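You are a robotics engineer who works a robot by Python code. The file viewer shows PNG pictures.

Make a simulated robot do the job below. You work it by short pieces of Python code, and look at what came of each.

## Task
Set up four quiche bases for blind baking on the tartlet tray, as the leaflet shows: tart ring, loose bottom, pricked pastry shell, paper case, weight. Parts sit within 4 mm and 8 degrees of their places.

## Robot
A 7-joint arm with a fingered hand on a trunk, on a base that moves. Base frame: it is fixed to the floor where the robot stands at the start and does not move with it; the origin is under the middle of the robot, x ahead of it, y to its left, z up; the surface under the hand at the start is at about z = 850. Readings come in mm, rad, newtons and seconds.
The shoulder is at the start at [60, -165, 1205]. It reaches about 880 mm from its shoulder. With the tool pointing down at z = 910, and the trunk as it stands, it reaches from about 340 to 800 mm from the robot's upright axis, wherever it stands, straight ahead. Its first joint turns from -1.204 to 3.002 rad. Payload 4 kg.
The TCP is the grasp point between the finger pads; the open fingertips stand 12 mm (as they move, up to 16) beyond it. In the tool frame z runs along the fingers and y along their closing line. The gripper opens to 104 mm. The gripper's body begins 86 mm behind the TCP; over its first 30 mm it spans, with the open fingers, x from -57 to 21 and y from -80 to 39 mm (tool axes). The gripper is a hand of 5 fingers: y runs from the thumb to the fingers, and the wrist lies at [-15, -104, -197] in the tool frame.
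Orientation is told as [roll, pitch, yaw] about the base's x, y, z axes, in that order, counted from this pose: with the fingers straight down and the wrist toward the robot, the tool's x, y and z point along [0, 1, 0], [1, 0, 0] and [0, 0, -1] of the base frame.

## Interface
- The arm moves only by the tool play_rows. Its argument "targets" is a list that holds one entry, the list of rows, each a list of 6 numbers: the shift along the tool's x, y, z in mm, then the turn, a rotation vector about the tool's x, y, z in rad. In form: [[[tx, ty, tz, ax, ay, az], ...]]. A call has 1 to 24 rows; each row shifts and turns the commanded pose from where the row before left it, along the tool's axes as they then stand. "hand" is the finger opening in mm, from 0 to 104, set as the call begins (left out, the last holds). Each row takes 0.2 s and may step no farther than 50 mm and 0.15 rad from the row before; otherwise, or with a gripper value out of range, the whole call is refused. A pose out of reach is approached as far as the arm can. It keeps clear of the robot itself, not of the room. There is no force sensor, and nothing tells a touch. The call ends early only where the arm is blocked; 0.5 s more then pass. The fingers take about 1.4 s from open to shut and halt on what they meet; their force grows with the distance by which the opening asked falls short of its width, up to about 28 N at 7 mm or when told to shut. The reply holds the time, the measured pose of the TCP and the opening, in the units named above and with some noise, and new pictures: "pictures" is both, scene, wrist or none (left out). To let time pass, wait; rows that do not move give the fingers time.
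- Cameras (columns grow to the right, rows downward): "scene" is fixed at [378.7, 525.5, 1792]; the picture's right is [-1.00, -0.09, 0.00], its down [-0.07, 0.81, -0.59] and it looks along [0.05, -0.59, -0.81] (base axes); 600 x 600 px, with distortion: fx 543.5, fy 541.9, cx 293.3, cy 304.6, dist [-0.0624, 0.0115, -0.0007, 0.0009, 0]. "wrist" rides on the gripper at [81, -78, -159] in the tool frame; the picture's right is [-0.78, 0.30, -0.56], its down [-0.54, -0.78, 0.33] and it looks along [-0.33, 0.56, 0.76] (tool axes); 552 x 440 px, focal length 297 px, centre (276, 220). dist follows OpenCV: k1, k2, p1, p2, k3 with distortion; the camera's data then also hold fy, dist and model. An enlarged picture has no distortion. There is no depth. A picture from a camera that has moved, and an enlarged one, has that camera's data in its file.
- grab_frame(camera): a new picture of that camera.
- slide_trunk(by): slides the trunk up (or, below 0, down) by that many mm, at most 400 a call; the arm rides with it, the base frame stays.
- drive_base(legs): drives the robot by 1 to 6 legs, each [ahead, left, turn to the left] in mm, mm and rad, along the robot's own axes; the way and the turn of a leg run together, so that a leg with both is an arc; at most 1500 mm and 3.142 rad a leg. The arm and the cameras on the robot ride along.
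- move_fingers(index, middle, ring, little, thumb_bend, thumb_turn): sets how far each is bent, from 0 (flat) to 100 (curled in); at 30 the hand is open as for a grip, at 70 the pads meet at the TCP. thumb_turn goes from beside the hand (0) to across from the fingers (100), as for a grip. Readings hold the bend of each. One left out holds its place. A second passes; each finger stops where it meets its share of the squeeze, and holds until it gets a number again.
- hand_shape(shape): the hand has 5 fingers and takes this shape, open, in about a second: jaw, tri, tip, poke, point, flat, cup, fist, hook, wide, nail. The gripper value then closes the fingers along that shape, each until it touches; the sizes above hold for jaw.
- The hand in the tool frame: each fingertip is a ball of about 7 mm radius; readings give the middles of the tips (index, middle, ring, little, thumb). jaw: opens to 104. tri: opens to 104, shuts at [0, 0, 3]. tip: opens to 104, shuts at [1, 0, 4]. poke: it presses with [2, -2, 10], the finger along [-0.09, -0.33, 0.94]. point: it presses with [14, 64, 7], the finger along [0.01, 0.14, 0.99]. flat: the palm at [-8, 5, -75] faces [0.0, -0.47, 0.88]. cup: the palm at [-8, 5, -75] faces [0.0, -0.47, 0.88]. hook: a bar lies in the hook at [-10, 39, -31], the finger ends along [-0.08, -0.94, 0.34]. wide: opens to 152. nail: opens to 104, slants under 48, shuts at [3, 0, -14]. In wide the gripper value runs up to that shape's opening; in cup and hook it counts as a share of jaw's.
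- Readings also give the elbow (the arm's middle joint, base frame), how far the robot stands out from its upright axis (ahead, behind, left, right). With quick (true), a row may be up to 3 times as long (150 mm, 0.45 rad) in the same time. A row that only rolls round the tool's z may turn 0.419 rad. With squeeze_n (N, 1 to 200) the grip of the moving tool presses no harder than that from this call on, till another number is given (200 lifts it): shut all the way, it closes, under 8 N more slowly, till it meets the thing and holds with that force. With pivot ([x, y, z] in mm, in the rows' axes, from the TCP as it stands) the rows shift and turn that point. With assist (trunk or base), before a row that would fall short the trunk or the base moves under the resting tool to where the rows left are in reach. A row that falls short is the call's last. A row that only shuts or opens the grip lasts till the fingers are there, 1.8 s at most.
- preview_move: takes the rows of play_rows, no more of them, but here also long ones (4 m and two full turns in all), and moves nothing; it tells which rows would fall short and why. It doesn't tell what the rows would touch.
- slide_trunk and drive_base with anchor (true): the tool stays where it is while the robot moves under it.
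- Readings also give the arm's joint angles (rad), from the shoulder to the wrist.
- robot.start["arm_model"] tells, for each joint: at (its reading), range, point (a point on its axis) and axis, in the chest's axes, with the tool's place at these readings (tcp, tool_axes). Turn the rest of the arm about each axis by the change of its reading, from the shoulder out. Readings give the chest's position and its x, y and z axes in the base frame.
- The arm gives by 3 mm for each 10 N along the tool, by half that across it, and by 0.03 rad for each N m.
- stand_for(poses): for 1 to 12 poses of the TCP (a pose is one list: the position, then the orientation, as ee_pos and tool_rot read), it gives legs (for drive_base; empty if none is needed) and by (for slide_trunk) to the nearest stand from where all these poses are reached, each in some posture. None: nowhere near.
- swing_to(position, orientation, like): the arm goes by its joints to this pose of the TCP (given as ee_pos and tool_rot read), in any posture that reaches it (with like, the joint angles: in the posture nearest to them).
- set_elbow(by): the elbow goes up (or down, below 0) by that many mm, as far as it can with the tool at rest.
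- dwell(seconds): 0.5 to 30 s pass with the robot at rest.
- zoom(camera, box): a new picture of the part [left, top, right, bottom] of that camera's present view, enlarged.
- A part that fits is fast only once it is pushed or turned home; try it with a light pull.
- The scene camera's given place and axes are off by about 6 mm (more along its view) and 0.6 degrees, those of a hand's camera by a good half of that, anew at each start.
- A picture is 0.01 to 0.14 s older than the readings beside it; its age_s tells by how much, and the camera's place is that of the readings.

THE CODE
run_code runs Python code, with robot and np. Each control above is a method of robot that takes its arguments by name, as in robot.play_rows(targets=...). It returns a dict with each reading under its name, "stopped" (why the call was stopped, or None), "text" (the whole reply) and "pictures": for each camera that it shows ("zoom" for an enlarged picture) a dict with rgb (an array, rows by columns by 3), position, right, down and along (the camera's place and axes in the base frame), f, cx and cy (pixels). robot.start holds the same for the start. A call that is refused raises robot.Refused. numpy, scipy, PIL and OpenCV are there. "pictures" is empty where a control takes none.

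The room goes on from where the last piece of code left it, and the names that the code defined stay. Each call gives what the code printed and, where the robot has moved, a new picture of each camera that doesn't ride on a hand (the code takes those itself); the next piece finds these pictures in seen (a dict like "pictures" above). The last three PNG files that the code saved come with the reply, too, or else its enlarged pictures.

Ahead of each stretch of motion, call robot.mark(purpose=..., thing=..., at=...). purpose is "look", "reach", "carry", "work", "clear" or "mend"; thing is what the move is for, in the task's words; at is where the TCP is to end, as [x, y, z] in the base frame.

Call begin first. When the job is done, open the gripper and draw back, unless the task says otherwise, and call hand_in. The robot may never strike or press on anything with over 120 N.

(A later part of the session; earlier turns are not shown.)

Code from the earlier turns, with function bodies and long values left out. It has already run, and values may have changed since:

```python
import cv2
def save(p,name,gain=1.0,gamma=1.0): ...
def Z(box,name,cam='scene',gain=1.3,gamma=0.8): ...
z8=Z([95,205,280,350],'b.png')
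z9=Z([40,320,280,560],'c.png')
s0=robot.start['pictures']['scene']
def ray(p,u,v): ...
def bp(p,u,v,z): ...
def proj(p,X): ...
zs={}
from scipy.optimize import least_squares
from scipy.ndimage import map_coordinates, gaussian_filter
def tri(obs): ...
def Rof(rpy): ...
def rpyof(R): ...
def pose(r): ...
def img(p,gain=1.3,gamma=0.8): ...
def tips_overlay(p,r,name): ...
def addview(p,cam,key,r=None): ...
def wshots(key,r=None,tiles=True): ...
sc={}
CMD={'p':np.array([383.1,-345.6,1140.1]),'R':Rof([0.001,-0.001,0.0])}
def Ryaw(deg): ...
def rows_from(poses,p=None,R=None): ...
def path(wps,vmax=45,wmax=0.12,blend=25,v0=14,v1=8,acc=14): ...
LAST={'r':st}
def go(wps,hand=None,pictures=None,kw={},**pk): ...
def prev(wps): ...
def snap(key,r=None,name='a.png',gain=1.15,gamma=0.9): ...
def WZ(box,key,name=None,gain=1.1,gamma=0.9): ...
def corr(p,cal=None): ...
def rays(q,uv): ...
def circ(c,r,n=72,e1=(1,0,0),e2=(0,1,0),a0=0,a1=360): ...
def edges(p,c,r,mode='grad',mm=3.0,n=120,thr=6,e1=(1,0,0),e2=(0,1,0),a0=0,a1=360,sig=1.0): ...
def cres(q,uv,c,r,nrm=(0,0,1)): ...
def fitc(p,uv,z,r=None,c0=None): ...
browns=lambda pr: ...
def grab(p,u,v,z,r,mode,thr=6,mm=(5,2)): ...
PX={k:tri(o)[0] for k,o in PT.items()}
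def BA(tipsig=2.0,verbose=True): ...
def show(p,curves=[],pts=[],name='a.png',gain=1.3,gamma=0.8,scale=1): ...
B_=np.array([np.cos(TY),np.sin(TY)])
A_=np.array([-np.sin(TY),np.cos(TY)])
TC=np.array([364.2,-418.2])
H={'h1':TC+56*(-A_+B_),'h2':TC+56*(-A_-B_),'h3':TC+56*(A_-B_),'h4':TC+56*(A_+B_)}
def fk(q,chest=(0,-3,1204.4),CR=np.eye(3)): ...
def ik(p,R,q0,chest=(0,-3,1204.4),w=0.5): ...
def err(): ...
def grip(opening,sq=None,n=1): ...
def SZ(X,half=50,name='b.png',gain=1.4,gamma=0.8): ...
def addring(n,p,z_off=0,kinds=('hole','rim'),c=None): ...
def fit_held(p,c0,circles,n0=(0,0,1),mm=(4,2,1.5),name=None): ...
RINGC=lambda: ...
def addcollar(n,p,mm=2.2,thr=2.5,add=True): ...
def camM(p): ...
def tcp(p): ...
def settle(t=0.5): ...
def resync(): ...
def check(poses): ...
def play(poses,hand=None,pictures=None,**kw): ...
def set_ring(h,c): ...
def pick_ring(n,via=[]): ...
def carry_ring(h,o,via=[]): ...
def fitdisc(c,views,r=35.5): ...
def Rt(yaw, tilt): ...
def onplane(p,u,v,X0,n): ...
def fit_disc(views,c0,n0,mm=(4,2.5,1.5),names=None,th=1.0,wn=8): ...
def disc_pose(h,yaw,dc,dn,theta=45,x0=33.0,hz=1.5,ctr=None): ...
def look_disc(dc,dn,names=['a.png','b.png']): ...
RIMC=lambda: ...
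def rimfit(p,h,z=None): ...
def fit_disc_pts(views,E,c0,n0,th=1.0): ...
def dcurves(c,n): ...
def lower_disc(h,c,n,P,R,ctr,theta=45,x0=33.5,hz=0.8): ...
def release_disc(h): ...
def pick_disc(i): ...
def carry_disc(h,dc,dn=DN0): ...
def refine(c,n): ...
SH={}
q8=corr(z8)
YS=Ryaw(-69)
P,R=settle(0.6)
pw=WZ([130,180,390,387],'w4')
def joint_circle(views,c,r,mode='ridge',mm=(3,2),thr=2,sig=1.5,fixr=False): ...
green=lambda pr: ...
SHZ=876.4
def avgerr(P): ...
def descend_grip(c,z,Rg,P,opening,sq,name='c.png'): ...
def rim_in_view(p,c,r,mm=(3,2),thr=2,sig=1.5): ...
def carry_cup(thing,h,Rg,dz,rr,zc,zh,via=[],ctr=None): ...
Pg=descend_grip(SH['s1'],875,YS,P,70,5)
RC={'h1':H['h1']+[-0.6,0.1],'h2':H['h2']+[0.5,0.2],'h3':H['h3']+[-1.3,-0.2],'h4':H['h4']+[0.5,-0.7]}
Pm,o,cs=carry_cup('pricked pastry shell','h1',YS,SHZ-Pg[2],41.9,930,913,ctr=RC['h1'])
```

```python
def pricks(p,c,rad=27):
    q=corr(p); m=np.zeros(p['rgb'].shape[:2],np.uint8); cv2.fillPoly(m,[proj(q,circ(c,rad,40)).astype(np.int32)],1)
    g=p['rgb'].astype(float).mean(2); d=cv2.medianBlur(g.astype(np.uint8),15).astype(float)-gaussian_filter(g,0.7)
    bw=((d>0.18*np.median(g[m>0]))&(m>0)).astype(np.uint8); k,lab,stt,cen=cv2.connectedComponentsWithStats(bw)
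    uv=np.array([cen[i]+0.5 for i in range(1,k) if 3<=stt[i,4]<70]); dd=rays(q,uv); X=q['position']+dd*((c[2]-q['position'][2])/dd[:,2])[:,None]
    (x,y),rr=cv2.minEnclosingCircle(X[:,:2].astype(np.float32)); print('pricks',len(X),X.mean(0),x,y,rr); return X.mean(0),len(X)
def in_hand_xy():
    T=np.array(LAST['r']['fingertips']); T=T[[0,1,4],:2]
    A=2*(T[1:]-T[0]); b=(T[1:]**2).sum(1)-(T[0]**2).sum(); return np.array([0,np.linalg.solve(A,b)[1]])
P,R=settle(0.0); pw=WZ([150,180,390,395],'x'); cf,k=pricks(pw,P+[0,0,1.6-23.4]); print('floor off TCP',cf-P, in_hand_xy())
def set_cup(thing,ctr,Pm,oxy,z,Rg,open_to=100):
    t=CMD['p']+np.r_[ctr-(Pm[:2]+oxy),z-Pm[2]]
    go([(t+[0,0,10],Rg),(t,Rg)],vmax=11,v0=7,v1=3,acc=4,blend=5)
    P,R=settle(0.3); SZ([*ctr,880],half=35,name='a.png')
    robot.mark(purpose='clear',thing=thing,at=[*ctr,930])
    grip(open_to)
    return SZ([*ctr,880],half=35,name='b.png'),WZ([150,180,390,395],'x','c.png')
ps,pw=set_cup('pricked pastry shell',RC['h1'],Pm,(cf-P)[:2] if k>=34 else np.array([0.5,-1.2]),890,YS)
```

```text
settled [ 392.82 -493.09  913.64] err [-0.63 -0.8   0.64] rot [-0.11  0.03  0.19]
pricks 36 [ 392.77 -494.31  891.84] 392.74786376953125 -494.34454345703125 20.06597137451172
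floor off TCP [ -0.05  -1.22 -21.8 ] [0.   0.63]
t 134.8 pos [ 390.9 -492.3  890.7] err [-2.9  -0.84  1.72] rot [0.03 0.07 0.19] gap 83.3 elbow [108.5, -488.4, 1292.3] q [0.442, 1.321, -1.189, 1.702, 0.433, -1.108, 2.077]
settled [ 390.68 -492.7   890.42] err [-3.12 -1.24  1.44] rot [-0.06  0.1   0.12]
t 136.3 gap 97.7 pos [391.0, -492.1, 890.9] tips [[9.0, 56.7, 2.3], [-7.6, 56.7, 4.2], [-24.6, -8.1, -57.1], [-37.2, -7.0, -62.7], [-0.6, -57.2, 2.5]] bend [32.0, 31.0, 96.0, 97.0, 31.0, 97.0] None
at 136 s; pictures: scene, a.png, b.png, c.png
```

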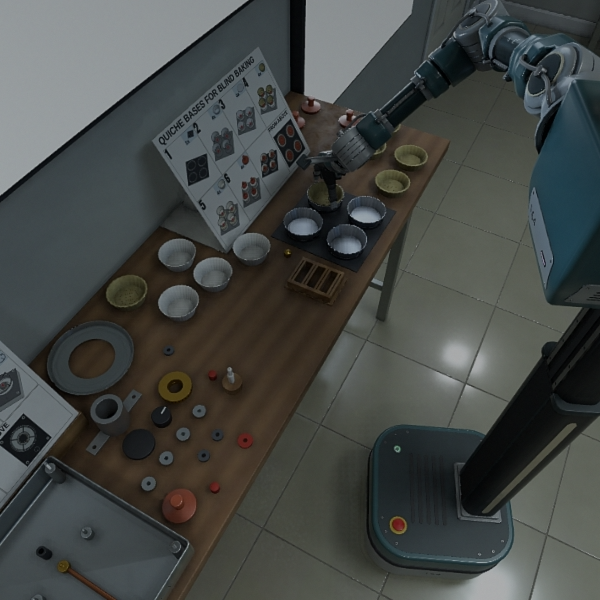

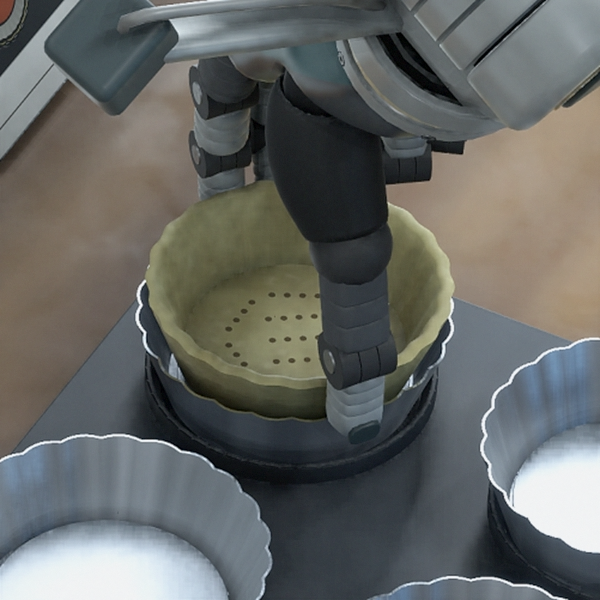

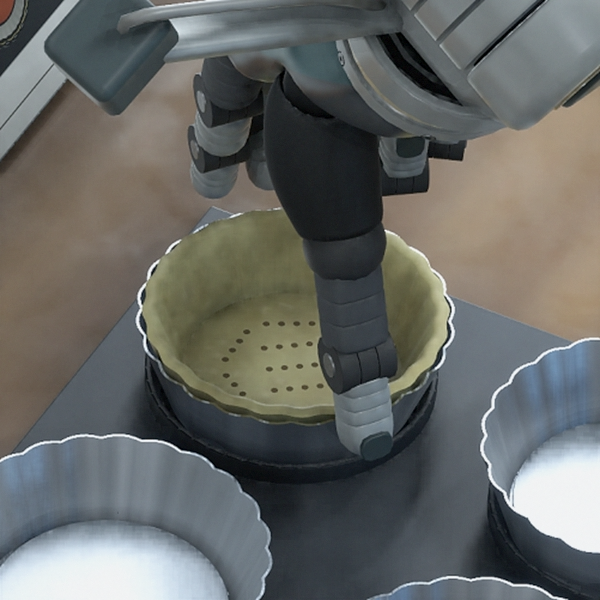

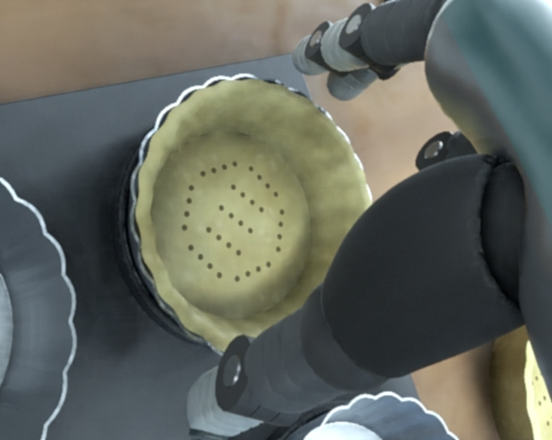

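```python
cf,k=pricks(pw,np.r_[RC['h1'],859.5]); print(cf[:2]-H['h1'])
FF=np.array([2.3,0.6,-1.0])
def reach_grip(thing,c,z,Rg,opening,sq,zc=925,via=[],hand=104,ff=None):
    a=CMD['p'].copy(); R1=CMD['R'].copy(); robot.mark(purpose='reach',thing=thing,at=[*c,z])
    t=np.r_[c,z]+(FF if ff is None else ff)
    go([([a[0],a[1],zc],R1)]+via+[([t[0],t[1],zc],Rg),(t,Rg)],hand=hand,blend=20,v0=10,v1=4,acc=9)
    P,R=settle(0.4); Pm=(P+pose(LAST['r'])[0])/2; o=R.T@(np.r_[c,z]-Pm); print('off',o)
    assert abs(o[0])<3.5 and abs(o[1])<4 and abs(o[2])<2.5
    grip(opening,sq=sq)
    return Pm
def carry_shell(h,Rg,Pg,via=[],zc=930):
    ctr=RC[h]; a=CMD['p'].copy(); R1=CMD['R'].copy(); robot.mark(purpose='carry',thing='pricked pastry shell',at=[*ctr,890])
    t=ctr+FF[:2]
    go([([a[0],a[1],zc],R1)]+via+[([*t,zc],Rg),([*t,912],Rg)],blend=20,v0=7,v1=5,acc=11)
    P,R=settle(0.6); Pm=(P+pose(LAST['r'])[0])/2
    pw=WZ([150,180,390,395],'x','c.png'); cf,k=pricks(pw,P+[0,0,853-Pg[2]]); o=(cf-P)[:2]; print('off TCP',o,'to place',Pm[:2]+o-ctr)
    assert k>=33 and np.abs(o).max()<4
    return Pm,o
Pg=reach_grip('pricked pastry shell',SH['s3'],875,YS,70,5)
Pm,o=carry_shell('h2',YS,Pg)
ps,pw=set_cup('pricked pastry shell',RC['h2'],Pm,o,889.7,YS)
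cf,k=pricks(pw,np.r_[RC['h2'],859.5]); print(cf[:2]-H['h2'])
```

```text
pricks 36 [ 391.15 -492.31  859.5 ] 391.18170166015625 -492.3243408203125 19.946889877319336
[-1.4   0.58]
t 139.0 pos [ 227.1 -557.8  876.6] err [-1.7   1.37  2.6 ] rot [0.03 0.07 0.19] gap 103.0 elbow [65.9, -503.9, 1373.9] q [0.194, 1.6, -1.412, 1.796, 0.103, -0.799, 2.571]
settled [ 226.68 -559.23  874.12] err [-2.12 -0.05  0.12] rot [-0.03 -0.07  0.14]
off [-0.82  1.04  0.36]
t 140.1 gap 90.3 pos [227.5, -558.0, 877.0] tips [[9.2, 50.0, 5.4], [-8.4, 48.2, 4.0], [-24.7, -7.5, -59.5], [-36.2, -7.7, -65.1], [0.1, -50.2, 4.5]] bend [36.0, 38.0, 97.0, 99.0, 34.0, 98.0] None
t 142.3 pos [ 291.5 -447.4  914. ] err [-1.82 -1.04  2.  ] rot [0.03 0.07 0.19] gap 89.5 elbow [76.5, -503.5, 1345.2] q [0.274, 1.503, -1.248, 2.065, 0.278, -1.201, 2.375]
settled [ 291.38 -448.13  913.05] err [-1.94 -1.78  1.05] rot [-0.12  0.    0.19]
pricks 36 [ 291.18 -450.37  890.69] 291.13421630859375 -450.4312744140625 20.08841323852539
off TCP [-0.2  -2.24] to place [ 0.23 -3.05]
t 143.4 pos [ 290.4 -443.9  890.4] err [-2.69 -0.59  2.22] rot [-0.02  0.05  0.19] gap 89.2 elbow [81.2, -498.9, 1326.5] q [0.257, 1.443, -1.257, 2.009, 0.241, -1.197, 2.393]
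settled [ 289.67 -445.02  890.14] err [-3.42 -1.71  1.96] rot [-0.13 -0.02  0.14]
t 145.3 gap 97.6 pos [290.1, -443.4, 889.9] tips [[8.9, 57.0, 4.2], [-8.3, 55.6, 4.5], [-25.0, -7.1, -55.7], [-36.7, -8.4, -62.1], [-0.1, -58.0, 1.8]] bend [31.0, 32.0, 95.0, 96.0, 31.0, 97.0] None
pricks 36 [ 289.35 -444.33  859.5 ] 289.354736328125 -444.3174743652344 19.80483627319336
[-1.17  2.82]
at 145 s; pictures: scene, a.png, b.png, c.png
```

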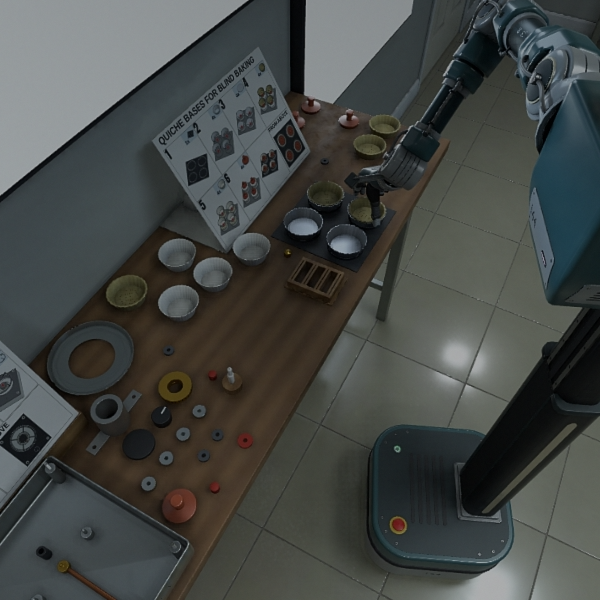

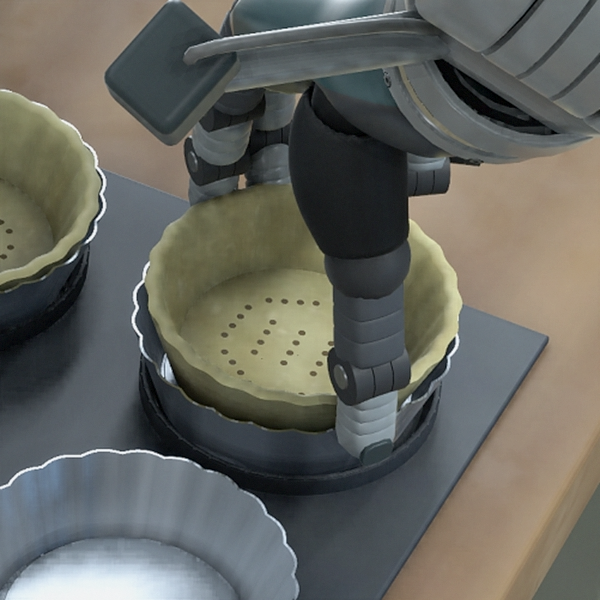

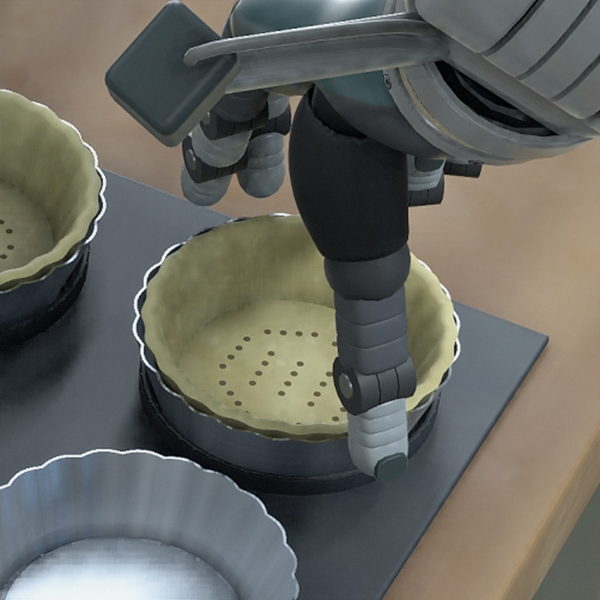

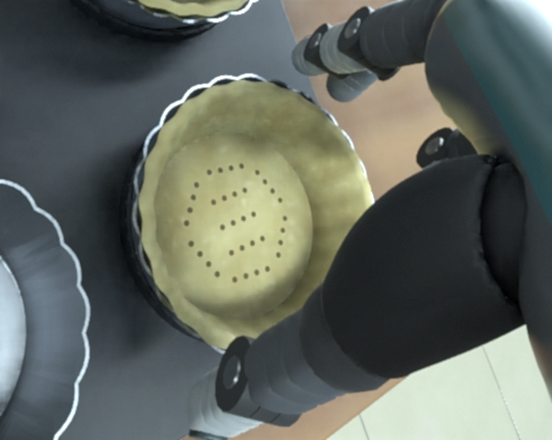

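```python
Pg=reach_grip('pricked pastry shell',SH['s2'],875,YS,70,5)
def check_stack(name='a.png'):
    out={}
    for h in H:
        ps=SZ([*H[h],875],half=30,name=None); x,e=rimfit(ps,h,z=879.6); out[h]=(x-H[h],len(e))
    print(out); SZ([*TC,880],half=50,name=name); return out
check_stack()
RC['h3']=H['h3']+[-0.7,-0.2]
Pm,o=carry_shell('h3',YS,Pg,zc=935)
```

```text
t 148.8 pos [ 285.4 -703.   876. ] err [-1.94  0.12  2.  ] rot [0.03 0.07 0.3 ] gap 103.1 elbow [78.6, -501.7, 1335.6] q [0.194, 1.478, -1.208, 1.216, 0.567, -0.417, 1.965]
settled [ 285.67 -702.85  874.  ] err [-1.67  0.27  0.  ] rot [-0.09  0.02  0.32]
off [-0.75  0.56  0.  ]
t 149.9 gap 87.6 pos [285.3, -702.9, 875.9] tips [[8.2, 50.7, 4.4], [-8.2, 48.9, 4.7], [-24.9, -7.5, -59.1], [-36.4, -8.4, -64.5], [0.5, -47.7, 4.2]] bend [36.0, 38.0, 97.0, 99.0, 37.0, 98.0] None
{'h1': (array([-0.06,  0.8 ]), 122), 'h2': (array([0.8 , 2.91]), 86), 'h3': (array([-1.18, -0.55]), 124), 'h4': (array([ 0.72, -1.03]), 120)}
t 153.1 pos [ 335.  -344.6  916.4] err [-2.83 -0.11  4.4 ] rot [0.03 0.07 0.19] gap 83.4 elbow [115.3, -478.3, 1262.3] q [0.363, 1.218, -1.196, 2.107, 0.29, -1.548, 2.309]
settled [ 335.86 -346.21  915.5 ] err [-1.96 -1.73  3.5 ] rot [-0.19  0.04  0.19]
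pricks 36 [ 335.59 -349.04  893.5 ] 335.6240539550781 -349.1171569824219 20.22743797302246
off TCP [-0.27 -2.83] to place [-0.37 -3.15]
at 153 s; pictures: scene, a.png, c.png
```

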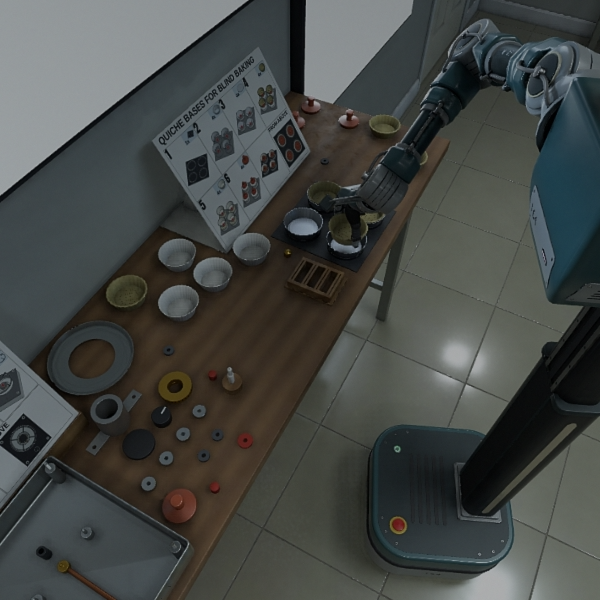

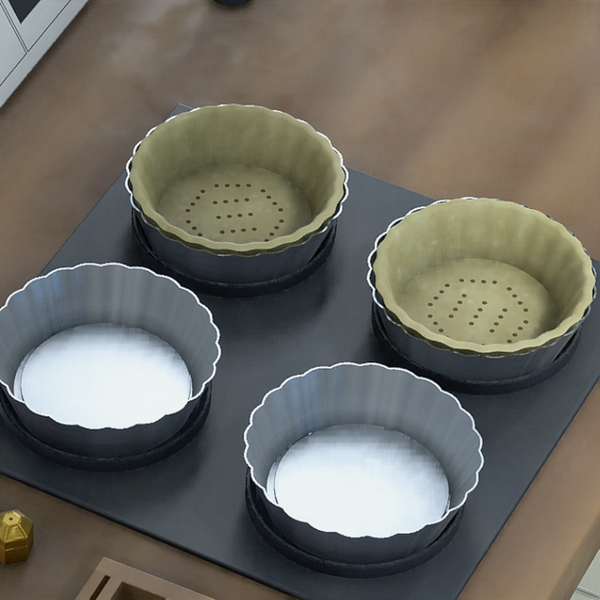

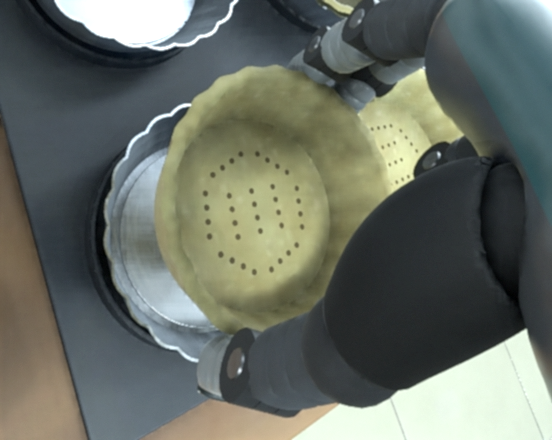

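```python
ps,pw=set_cup('pricked pastry shell',RC['h3'],Pm,np.array([0,-2.1]),891,YS)
cf,k=pricks(pw,np.r_[RC['h3'],859]); print(cf[:2]-H['h3'])
# cases
pc=sc['cases']; CS={}
for n,(u,v) in dict(c1=(508,199),c2=(384,283),c3=(268,220),c4=(273,375)).items():
    c=bp(q8,u,v,880); c,rr=joint_circle([pc,zs['w_cases']],c,40,mm=(4,2.5,1.5),thr=3,sig=1.0); CS[n]=np.r_[c,rr]
show(pc,[circ(v[:3],v[3],40) for v in CS.values()]+[circ([*v[:2],850],30,40) for v in CS.values()],name='c.png',gain=1.1,scale=1.7)
```

```text
t 154.2 pos [ 335.1 -341.2  890.7] err [-2.83  0.86  3.65] rot [-0.36 -0.02  0.19] gap 84.6 elbow [116.3, -470.6, 1245.5] q [0.339, 1.164, -1.211, 2.037, 0.243, -1.525, 2.323]
settled [ 334.81 -342.83  889.39] err [-3.12 -0.76  2.34] rot [-0.39 -0.03  0.15]
t 156.3 gap 100.5 pos [335.2, -342.7, 888.2] tips [[9.2, 56.7, 3.7], [-8.8, 56.7, 3.9], [-25.2, -6.5, -55.5], [-35.8, -8.9, -62.1], [0.8, -58.0, 1.8]] bend [31.0, 32.0, 95.0, 96.0, 31.0, 97.0] None
pricks 36 [ 334.42 -347.32  859.  ] 334.43255615234375 -347.3040466308594 20.063833236694336
[-1.81 -2.44]
[ 547.51 -298.8   881.55] 40.19234416169945 [80, 104]
[ 620.63 -215.61  881.88] 40.25149520310868 [82, 98]
[ 710.97 -264.82  881.73] 39.867129342015005 [74, 117]
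[ 677.86 -131.26  881.85] 40.1195514731599 [78, 109]
at 156 s; pictures: scene, a.png, b.png, c.png
```

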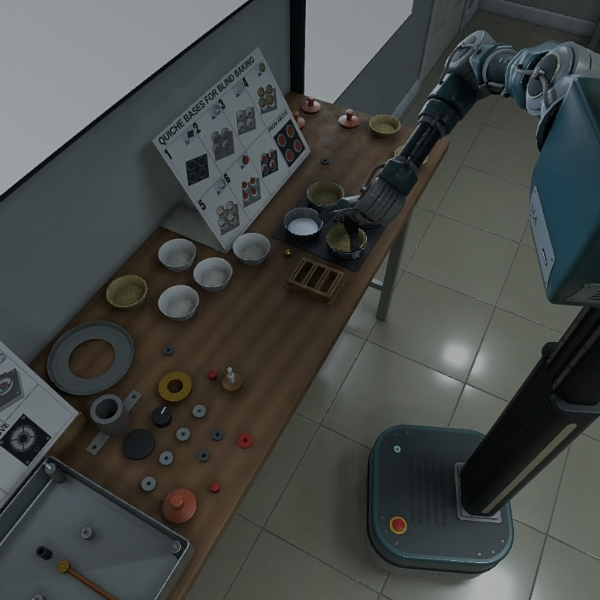

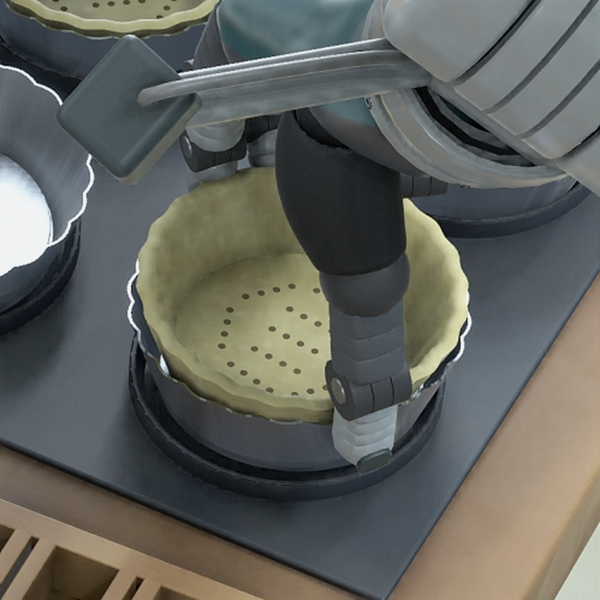

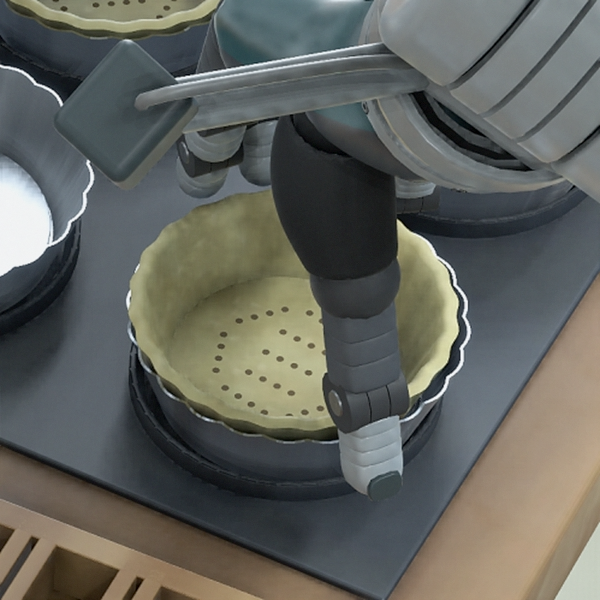

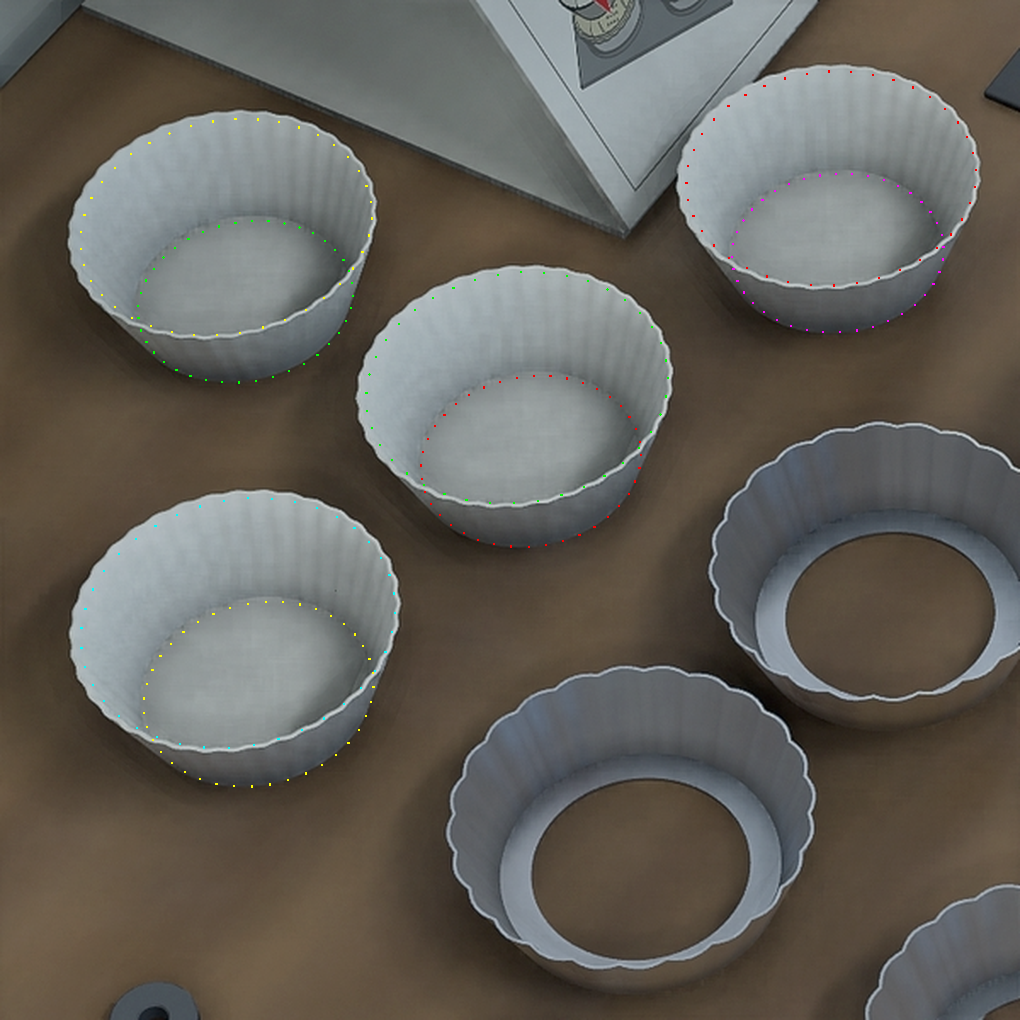

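```python
robot.mark(purpose='clear',thing='pricked pastry shell',at=[430,-250,965])
a=CMD['p'].copy()
go([([a[0],a[1],940],YS),([450,-250,965],Ryaw(-30))],hand=104,blend=30,v0=10)
settle(0.4)
print('leg',bp(corr(dict(s0,cam='scene',key='s0')),383,318,0),'plate',bp(corr(z9),135,95,855),'nearW',bp(corr(z9),352,457,860))
SZ([*H['h3'],875],half=25,name='a.png'); SZ([*TC,880],half=50,name='b.png'); pw=WZ([0,0,552,440],'x'); show(pw,name='c.png',gain=1,scale=1.8)
```

```text
t 158.7 pos [ 446.4 -250.   966.4] err [-3.6  0.   1.4] rot [-0.11  0.39  0.32] gap 102.9 elbow [164.9, -458.2, 1245.9] q [0.607, 1.087, -1.203, 2.094, 0.291, -1.367, 1.655]
settled [ 446.21 -250.73  965.04] err [-3.79 -0.73  0.04] rot [-0.23  0.26  0.41]
leg [ 133.76 -758.69    0.  ] plate [834.28   8.59 855.  ] nearW [592.07 277.62 860.  ]
at 159 s; pictures: scene, a.png, b.png, c.png
```

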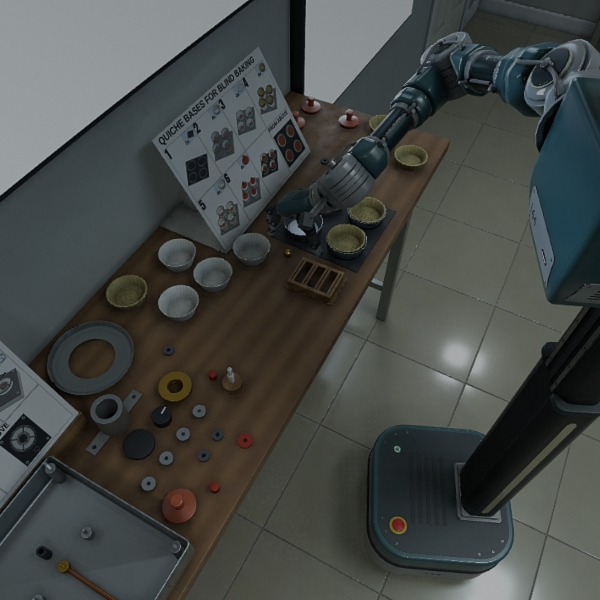

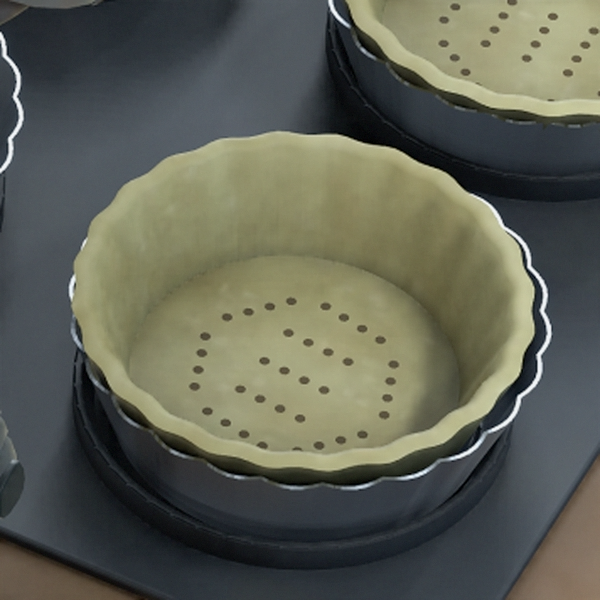

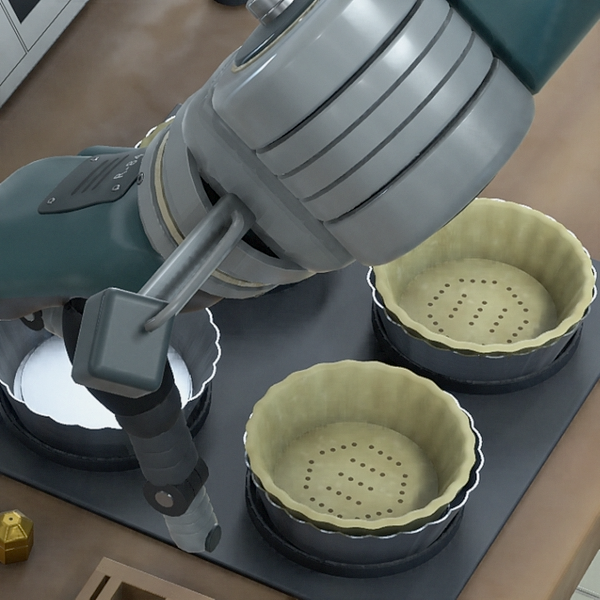

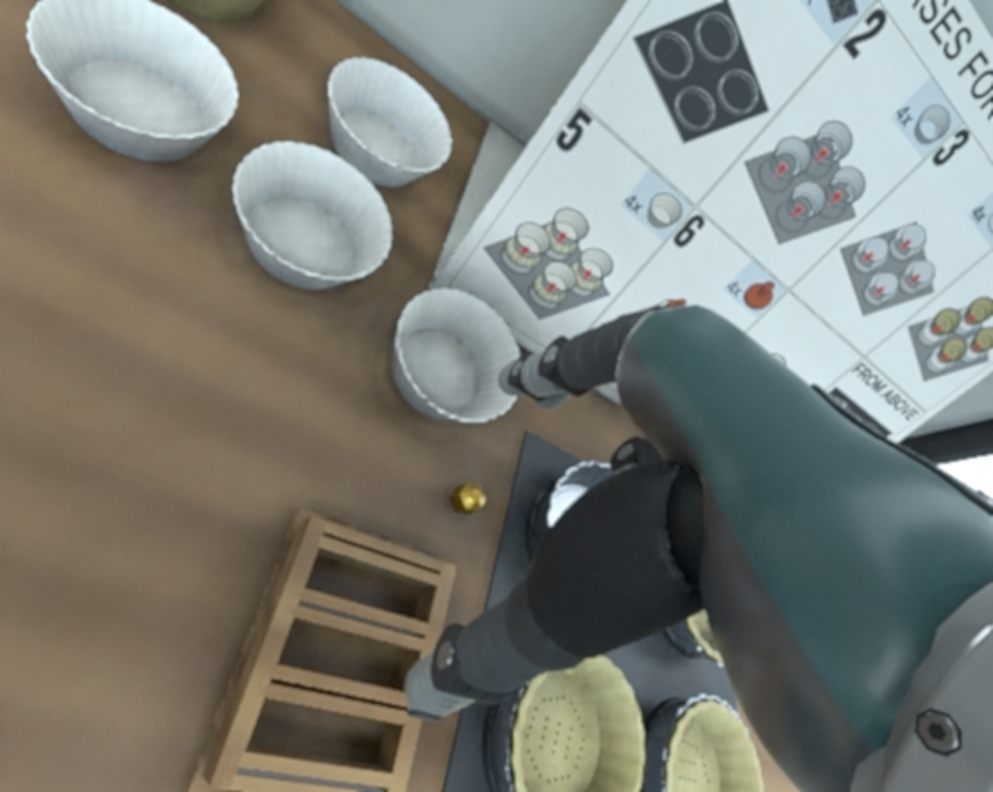

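```python
def dots(p,c,rad=26):
    q=corr(p); m=np.zeros(p['rgb'].shape[:2],np.uint8); cv2.fillPoly(m,[proj(q,circ(c,rad,40)).astype(np.int32)],1)
    g=p['rgb'].astype(float).mean(2); d=cv2.medianBlur(g.astype(np.uint8),21).astype(float)-gaussian_filter(g,0.7)
    bw=((d>0.2*np.median(g[m>0]))&(m>0)).astype(np.uint8); k,lab,stt,cen=cv2.connectedComponentsWithStats(bw)
    uv=np.array([cen[i]+0.5 for i in range(1,k) if 8<=stt[i,4]<130 and stt[i,2]<16]); dd=rays(q,uv); X=q['position']+dd*((c[2]-q['position'][2])/dd[:,2])[:,None]
    X=X[:,:2]; ro=np.linalg.norm(X-c[:2],axis=1); O=X[ro>15]
    o=least_squares(lambda x: np.linalg.norm(O-x,axis=1)-19.3,c[:2],loss='cauchy',f_scale=0.7); return o.x,len(O)
yel=lambda pr: -(pr[:,1]-pr[:,2])
def shell_state(h,name=None,zf=859.3,zr=882.8):
    p=SZ([*H[h],875],half=25,name=None)
    d,k=dots(p,np.r_[H[h],zf])
    e=edges(p,[*H[h],zr],43.7,yel,4,thr=4,a0=165,a1=375,n=120); x,res=fitc(p,e,zr,c0=H[h])
    e2=edges(p,[*H[h],879.6],45.05,'ridge',3.5,thr=12,a0=-20,a1=200,n=160); x2,res2=fitc(p,e2,879.6,r=45.05,c0=H[h])
    print(h,'dots',d-H[h],k,'rim',x[:2]-H[h],x[2],(res<1).sum(),'ring',x2-H[h],(res2<1).sum())
    if name: show(p,[circ([*x[:2],zr],x[2],50),circ([*d,zf],19.3,30),circ([*x2,879.6],45.05,50),circ([*H[h],859.7],42,50)],name=name,scale=1.5)
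shell_state('h3','a.png'); shell_state('h2','b.png')
```

```text
h3 dots [ 0.23 -1.7 ] 27 rim [ 0.3  -0.04] 44.03875863389031 120 ring [-1.05  0.75] 115
h2 dots [-0.1   2.68] 20 rim [0.16 4.75] 43.91730471021686 69 ring [0.37 3.5 ] 57
at 159 s; pictures: a.png, b.png
```

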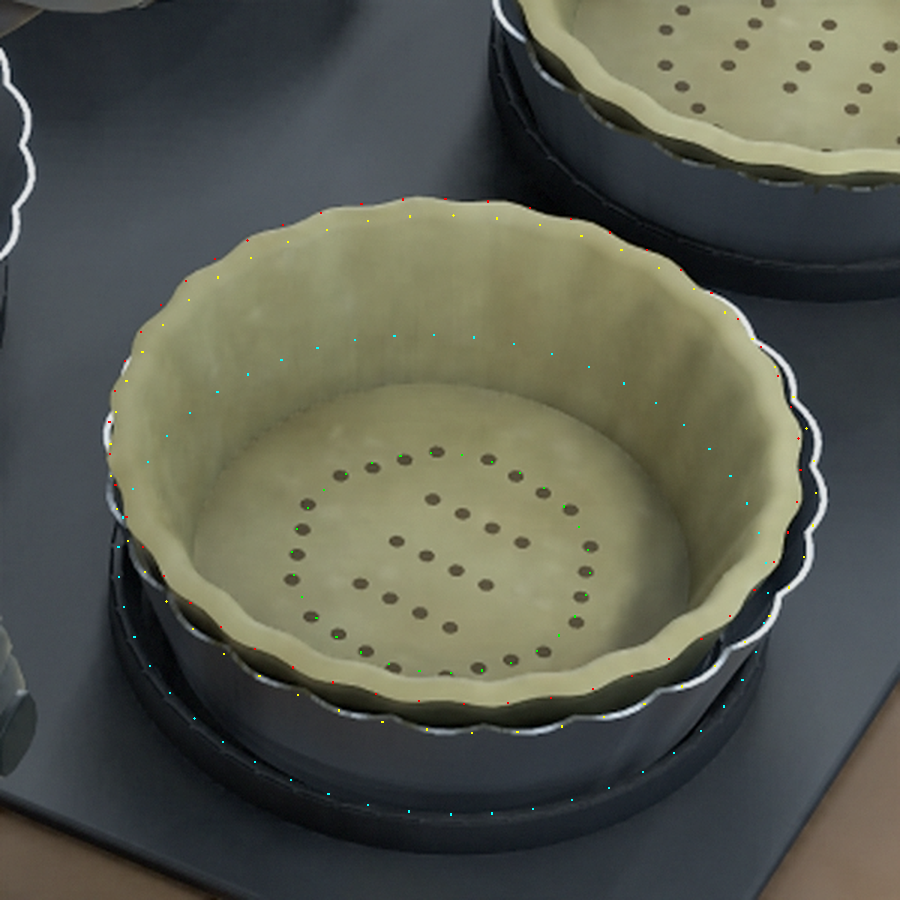

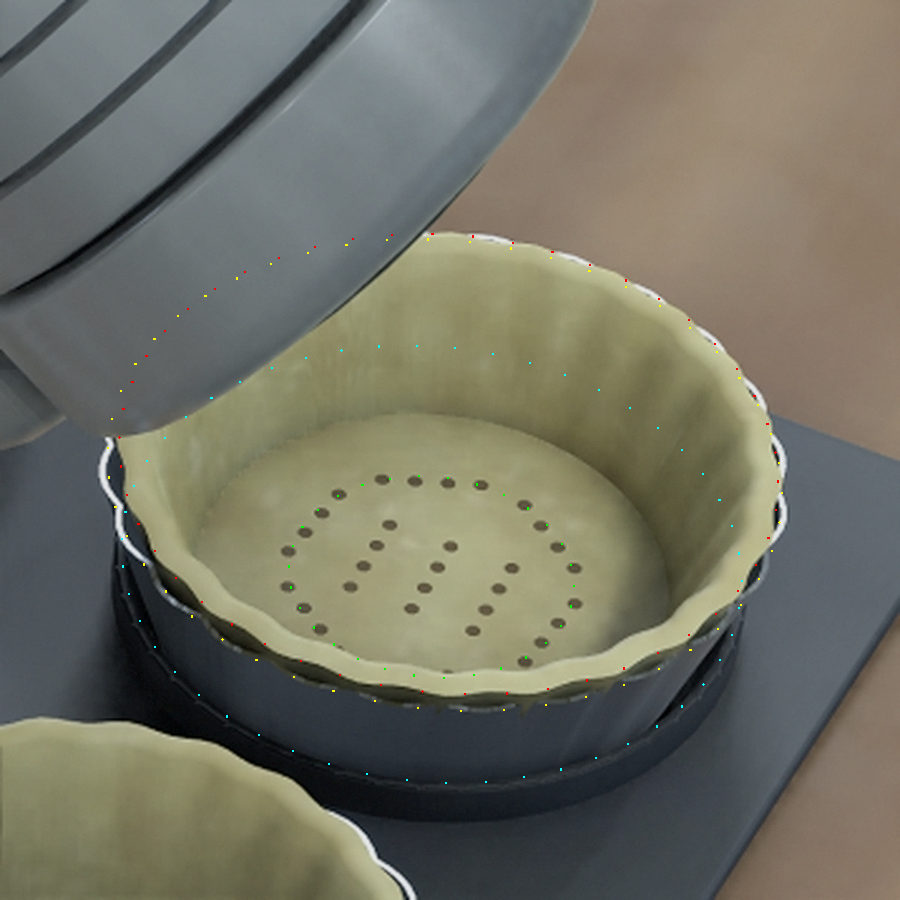

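```python
ch=(110,-3,1385)
for p_,R_ in [([*SH['s4'],875],Ryaw(25)),([*SH['s4'],930],Ryaw(25)),([592,278,885],Ryaw(45)),([*H['h4'],890],Ryaw(21)),([*H['h3'],945],Ryaw(21)),([*H['h2'],945],Ryaw(21)),([*H['h3'],945],Ryaw(-69)),([711,-265,880],Ryaw(21))]:
    q,e,pts=ik(np.array(p_,float),R_,[0.6,1.1,-1.1,1.6,0.5,-1,1.0],ch); print(np.round(p_),q,round(e,1),'elbow',pts[3].round(),round(np.linalg.norm(pts[5]-pts[1])))
robot.mark(purpose='reach',thing='pricked pastry shell',at=[*SH['s4'],875])
r=robot.drive_base(legs=[[110,0,0]]); LAST['r']=r; print(r['text'])
P,R=settle(0.5)
```

```text
[ 798. -152.  875.] [ 0.85  0.39 -1.01  0.78  1.1  -0.62 -0.24] 0.0 elbow [ 416. -280. 1182.] 626
[ 798. -152.  930.] [ 0.89  0.5  -1.05  0.99  1.05 -0.72 -0.07] 0.0 elbow [ 415. -312. 1202.] 601
[592 278 885] [ 0.78 -0.15 -1.43  1.05  0.42 -0.83  0.59] 0.0 elbow [ 406.  -95. 1151.] 591
[ 438. -391.  890.] [-0.57  1.48 -0.4   1.79  0.21 -0.03  0.98] 0.0 elbow [ 164. -502. 1344.] 445
[ 336. -345.  945.] [ 1.39  1.93 -2.45  2.17  0.   -0.13  1.  ] 0.0 elbow [  62. -487. 1390.] 345
[ 291. -447.  945.] [ 0.98  1.94 -2.17  1.91  0.58  0.28  0.46] 0.0 elbow [  74. -486. 1437.] 415
[ 336. -345.  945.] [ 0.18  1.43 -1.29  2.38  0.14 -1.54  2.55] 0.0 elbow [ 186. -498. 1324.] 284
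[ 711 -265  880] [ 0.71  0.81 -1.1   1.21  1.13 -0.54 -0.04] 0.0 elbow [ 336. -399. 1205.] 566
time_s: 160.6
ee_pos: [557.8, -248.8, 965.4]
tool_rot: [-0.004, 0.005, -0.518]
finger_gap: 102.9
shape: tri
bend: [32.0, 30.0, 95.0, 96.0, 30.0, 97.0]
fingertips: [[8.2, 54.9, 4.3], [-8.8, 59.5, 3.8], [-25.2, -6.5, -55.5], [-35.8, -8.9, -62.1], [0.0, -60.1, 2.7]]
joint angles: [0.606, 1.087, -1.203, 2.093, 0.29, -1.365, 1.656]
elbow: [271.1, -454.8, 1246.7]
trunk travel left (down, up): [-881.0, 29.0]
robot x, y, heading: [109.9, 1.2, 0.0]
stands out: [513.0, 240.0, 240.0, 535.0]
chest position: [111.5, -4.4, 1386.6]
chest axes: [[1.0, 0.0016, -0.0018], [-0.0016, 1.0, 0.0032], [0.0018, -0.0032, 1.0]]
settled [ 556.83 -249.65  965.1 ] err [106.83   0.35   0.1 ] rot [-0.13  0.16  0.23]
at 161 s; pictures: scene
```

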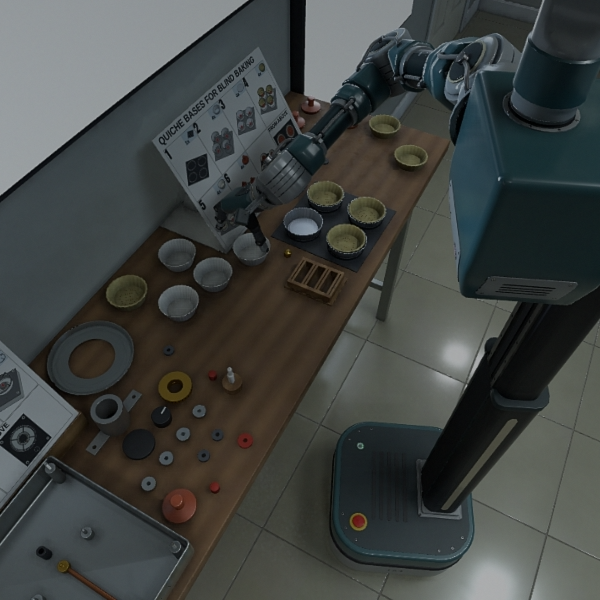

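```python
CMD['p']=CMD['p']+[110,1.5,0]; CMD['p']=resync()
Y4=Ryaw(27)
go([([700,-185,960],Ryaw(10)),([*(SH['s4']+[-2,0]),940],Y4),([*(SH['s4']+[0,0]),908],Y4)],blend=30,v1=4,acc=11)
P,R=settle(0.7)
pw=WZ([130,170,390,377],'x'); cf,k=pricks(pw,np.r_[SH['s4'],853]); print(cf[:2]-SH['s4'])
show(pw,[circ([*SH['s4'],875.5],43.8,60)],name='a.png',gain=1,scale=1.4); snap('x',name='b.png'); SZ([*SH['s4'],910],half=50,name='c.png');
```

```text
cmd est [ 556.62 -248.84  966.04] had [ 560.  -248.5  965. ]
t 164.0 pos [ 797.  -150.7  907.3] err [-0.71  1.29 -0.7 ] rot [-0.16  0.31  0.33] gap 102.9 elbow [431.2, -314.1, 1223.3] q [0.993, 0.513, -1.339, 0.925, 1.26, -0.583, -0.096]
settled [ 797.54 -151.42  906.32] err [-0.17  0.58 -1.68] rot [0.03 0.15 0.29]
pricks 36 [ 798.89 -151.78  853.  ] 798.8399658203125 -151.76156616210938 19.90323829650879
[1.18 0.21]
at 164 s; pictures: scene, a.png, b.png, c.png
```

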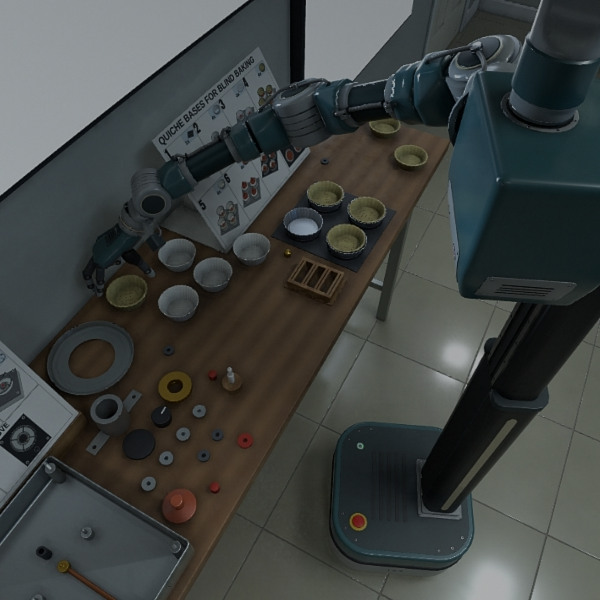

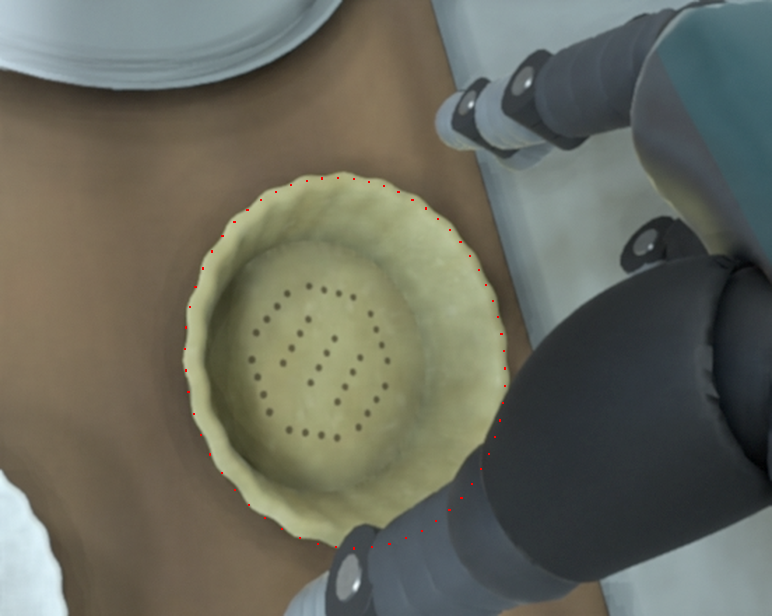

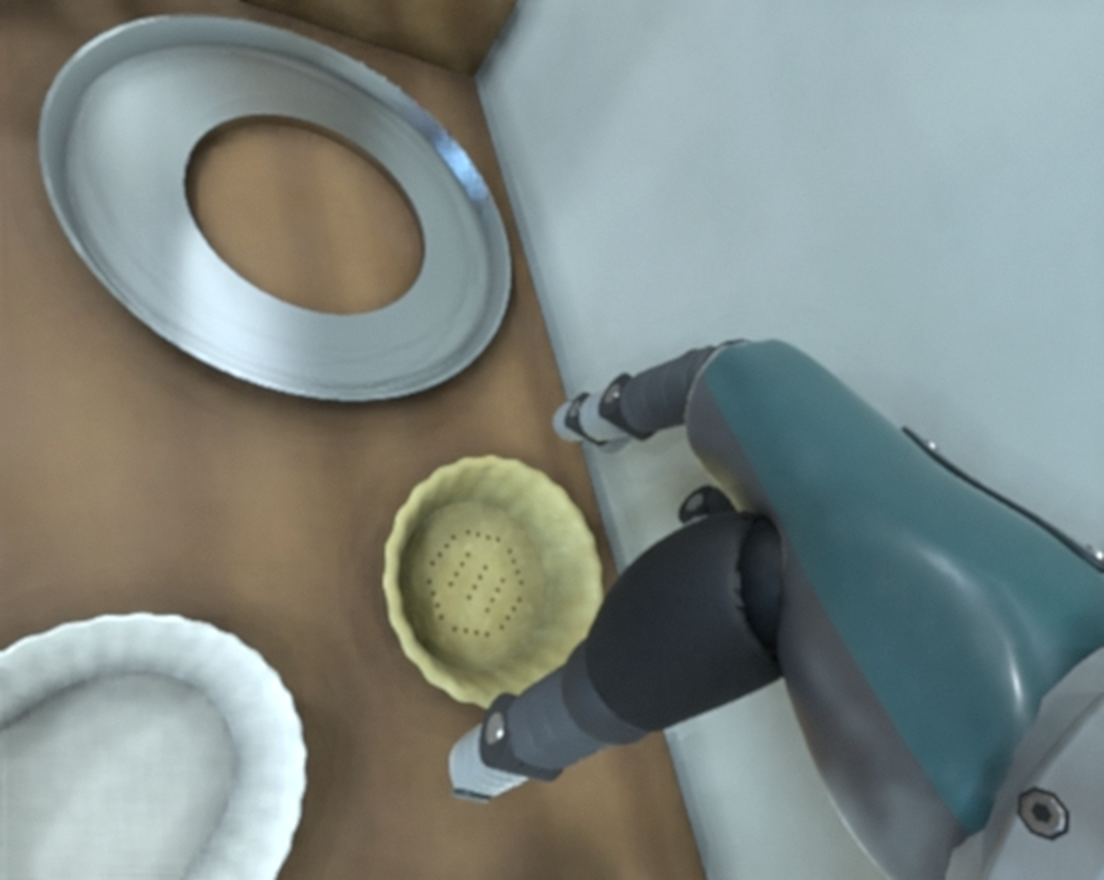

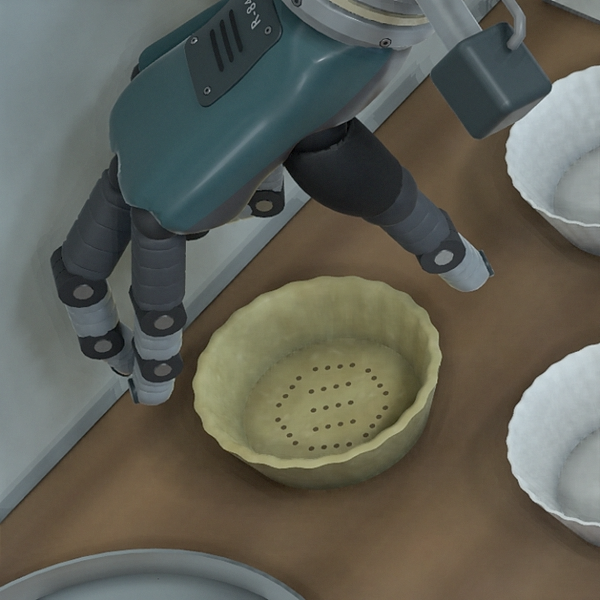

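```python
for h in ['h1','h2','h3']: shell_state(h,zr=881.4)
SZ([*H['h2'],870],half=25,name='b.png',gain=2.2)
Pg=descend_grip(SH['s4']+[0.8,0.2],875,Y4,P,70,5,name=None)
YT=Ryaw(20)
FF=np.array([1.5,0,0])
Pm,o=carry_shell('h4',YT,Pg,via=[([700,-170,945],Y4),([540,-270,945],YT)],zc=938)
SZ([*H['h4'],885],half=35,name='a.png');
```

```text
h1 dots [-0.04  0.69] 19 rim [-0.02  1.39] 44.05153367612255 120 ring [-0.04  1.59] 99
h2 dots [-0.1   2.67] 20 rim [0.01 3.31] 43.975497931864346 120 ring [0.59 3.22] 81
h3 dots [ 0.21 -1.71] 27 rim [ 0.23 -1.43] 44.09345655243957 120 ring [-1.08  0.68] 124
t 165.1 pos [ 799.6 -152.3  873.5] err [ 0.65  0.43 -2.69] rot [-0.03  0.31  0.33] gap 102.9 elbow [428.8, -291.2, 1207.8] q [0.951, 0.438, -1.307, 0.775, 1.335, -0.534, -0.241]
settled [ 798.77 -152.34  874.14] err [-0.18  0.38 -2.05] rot [0.02 0.25 0.28]
off [ 0.78 -0.36 -1.18]
t 166.2 gap 88.1 pos [799.6, -152.4, 873.5] tips [[8.9, 51.2, 4.5], [-8.8, 48.0, 3.5], [-24.9, -6.9, -59.2], [-36.0, -8.2, -64.4], [-0.6, -47.7, 4.1]] bend [36.0, 38.0, 98.0, 98.0, 36.0, 98.0] None
t 170.4 pos [ 441.  -393.3  914.2] err [ 0.59 -1.83  2.2 ] rot [-0.32  0.55  0.23] gap 80.5 elbow [176.8, -507.1, 1374.3] q [0.84, 1.592, -1.829, 1.866, -0.312, -0.08, 1.581]
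settled [ 441.43 -392.29  911.75] err [ 1.01 -0.83 -0.25] rot [-0.31  0.26  0.18]
pricks 36 [ 443.62 -391.7   890.93] 443.64508056640625 -391.70458984375 20.17627716064453
off TCP [2.19 0.59] to place [ 4.49 -0.74]
at 170 s; pictures: scene, b.png, c.png, a.png
```

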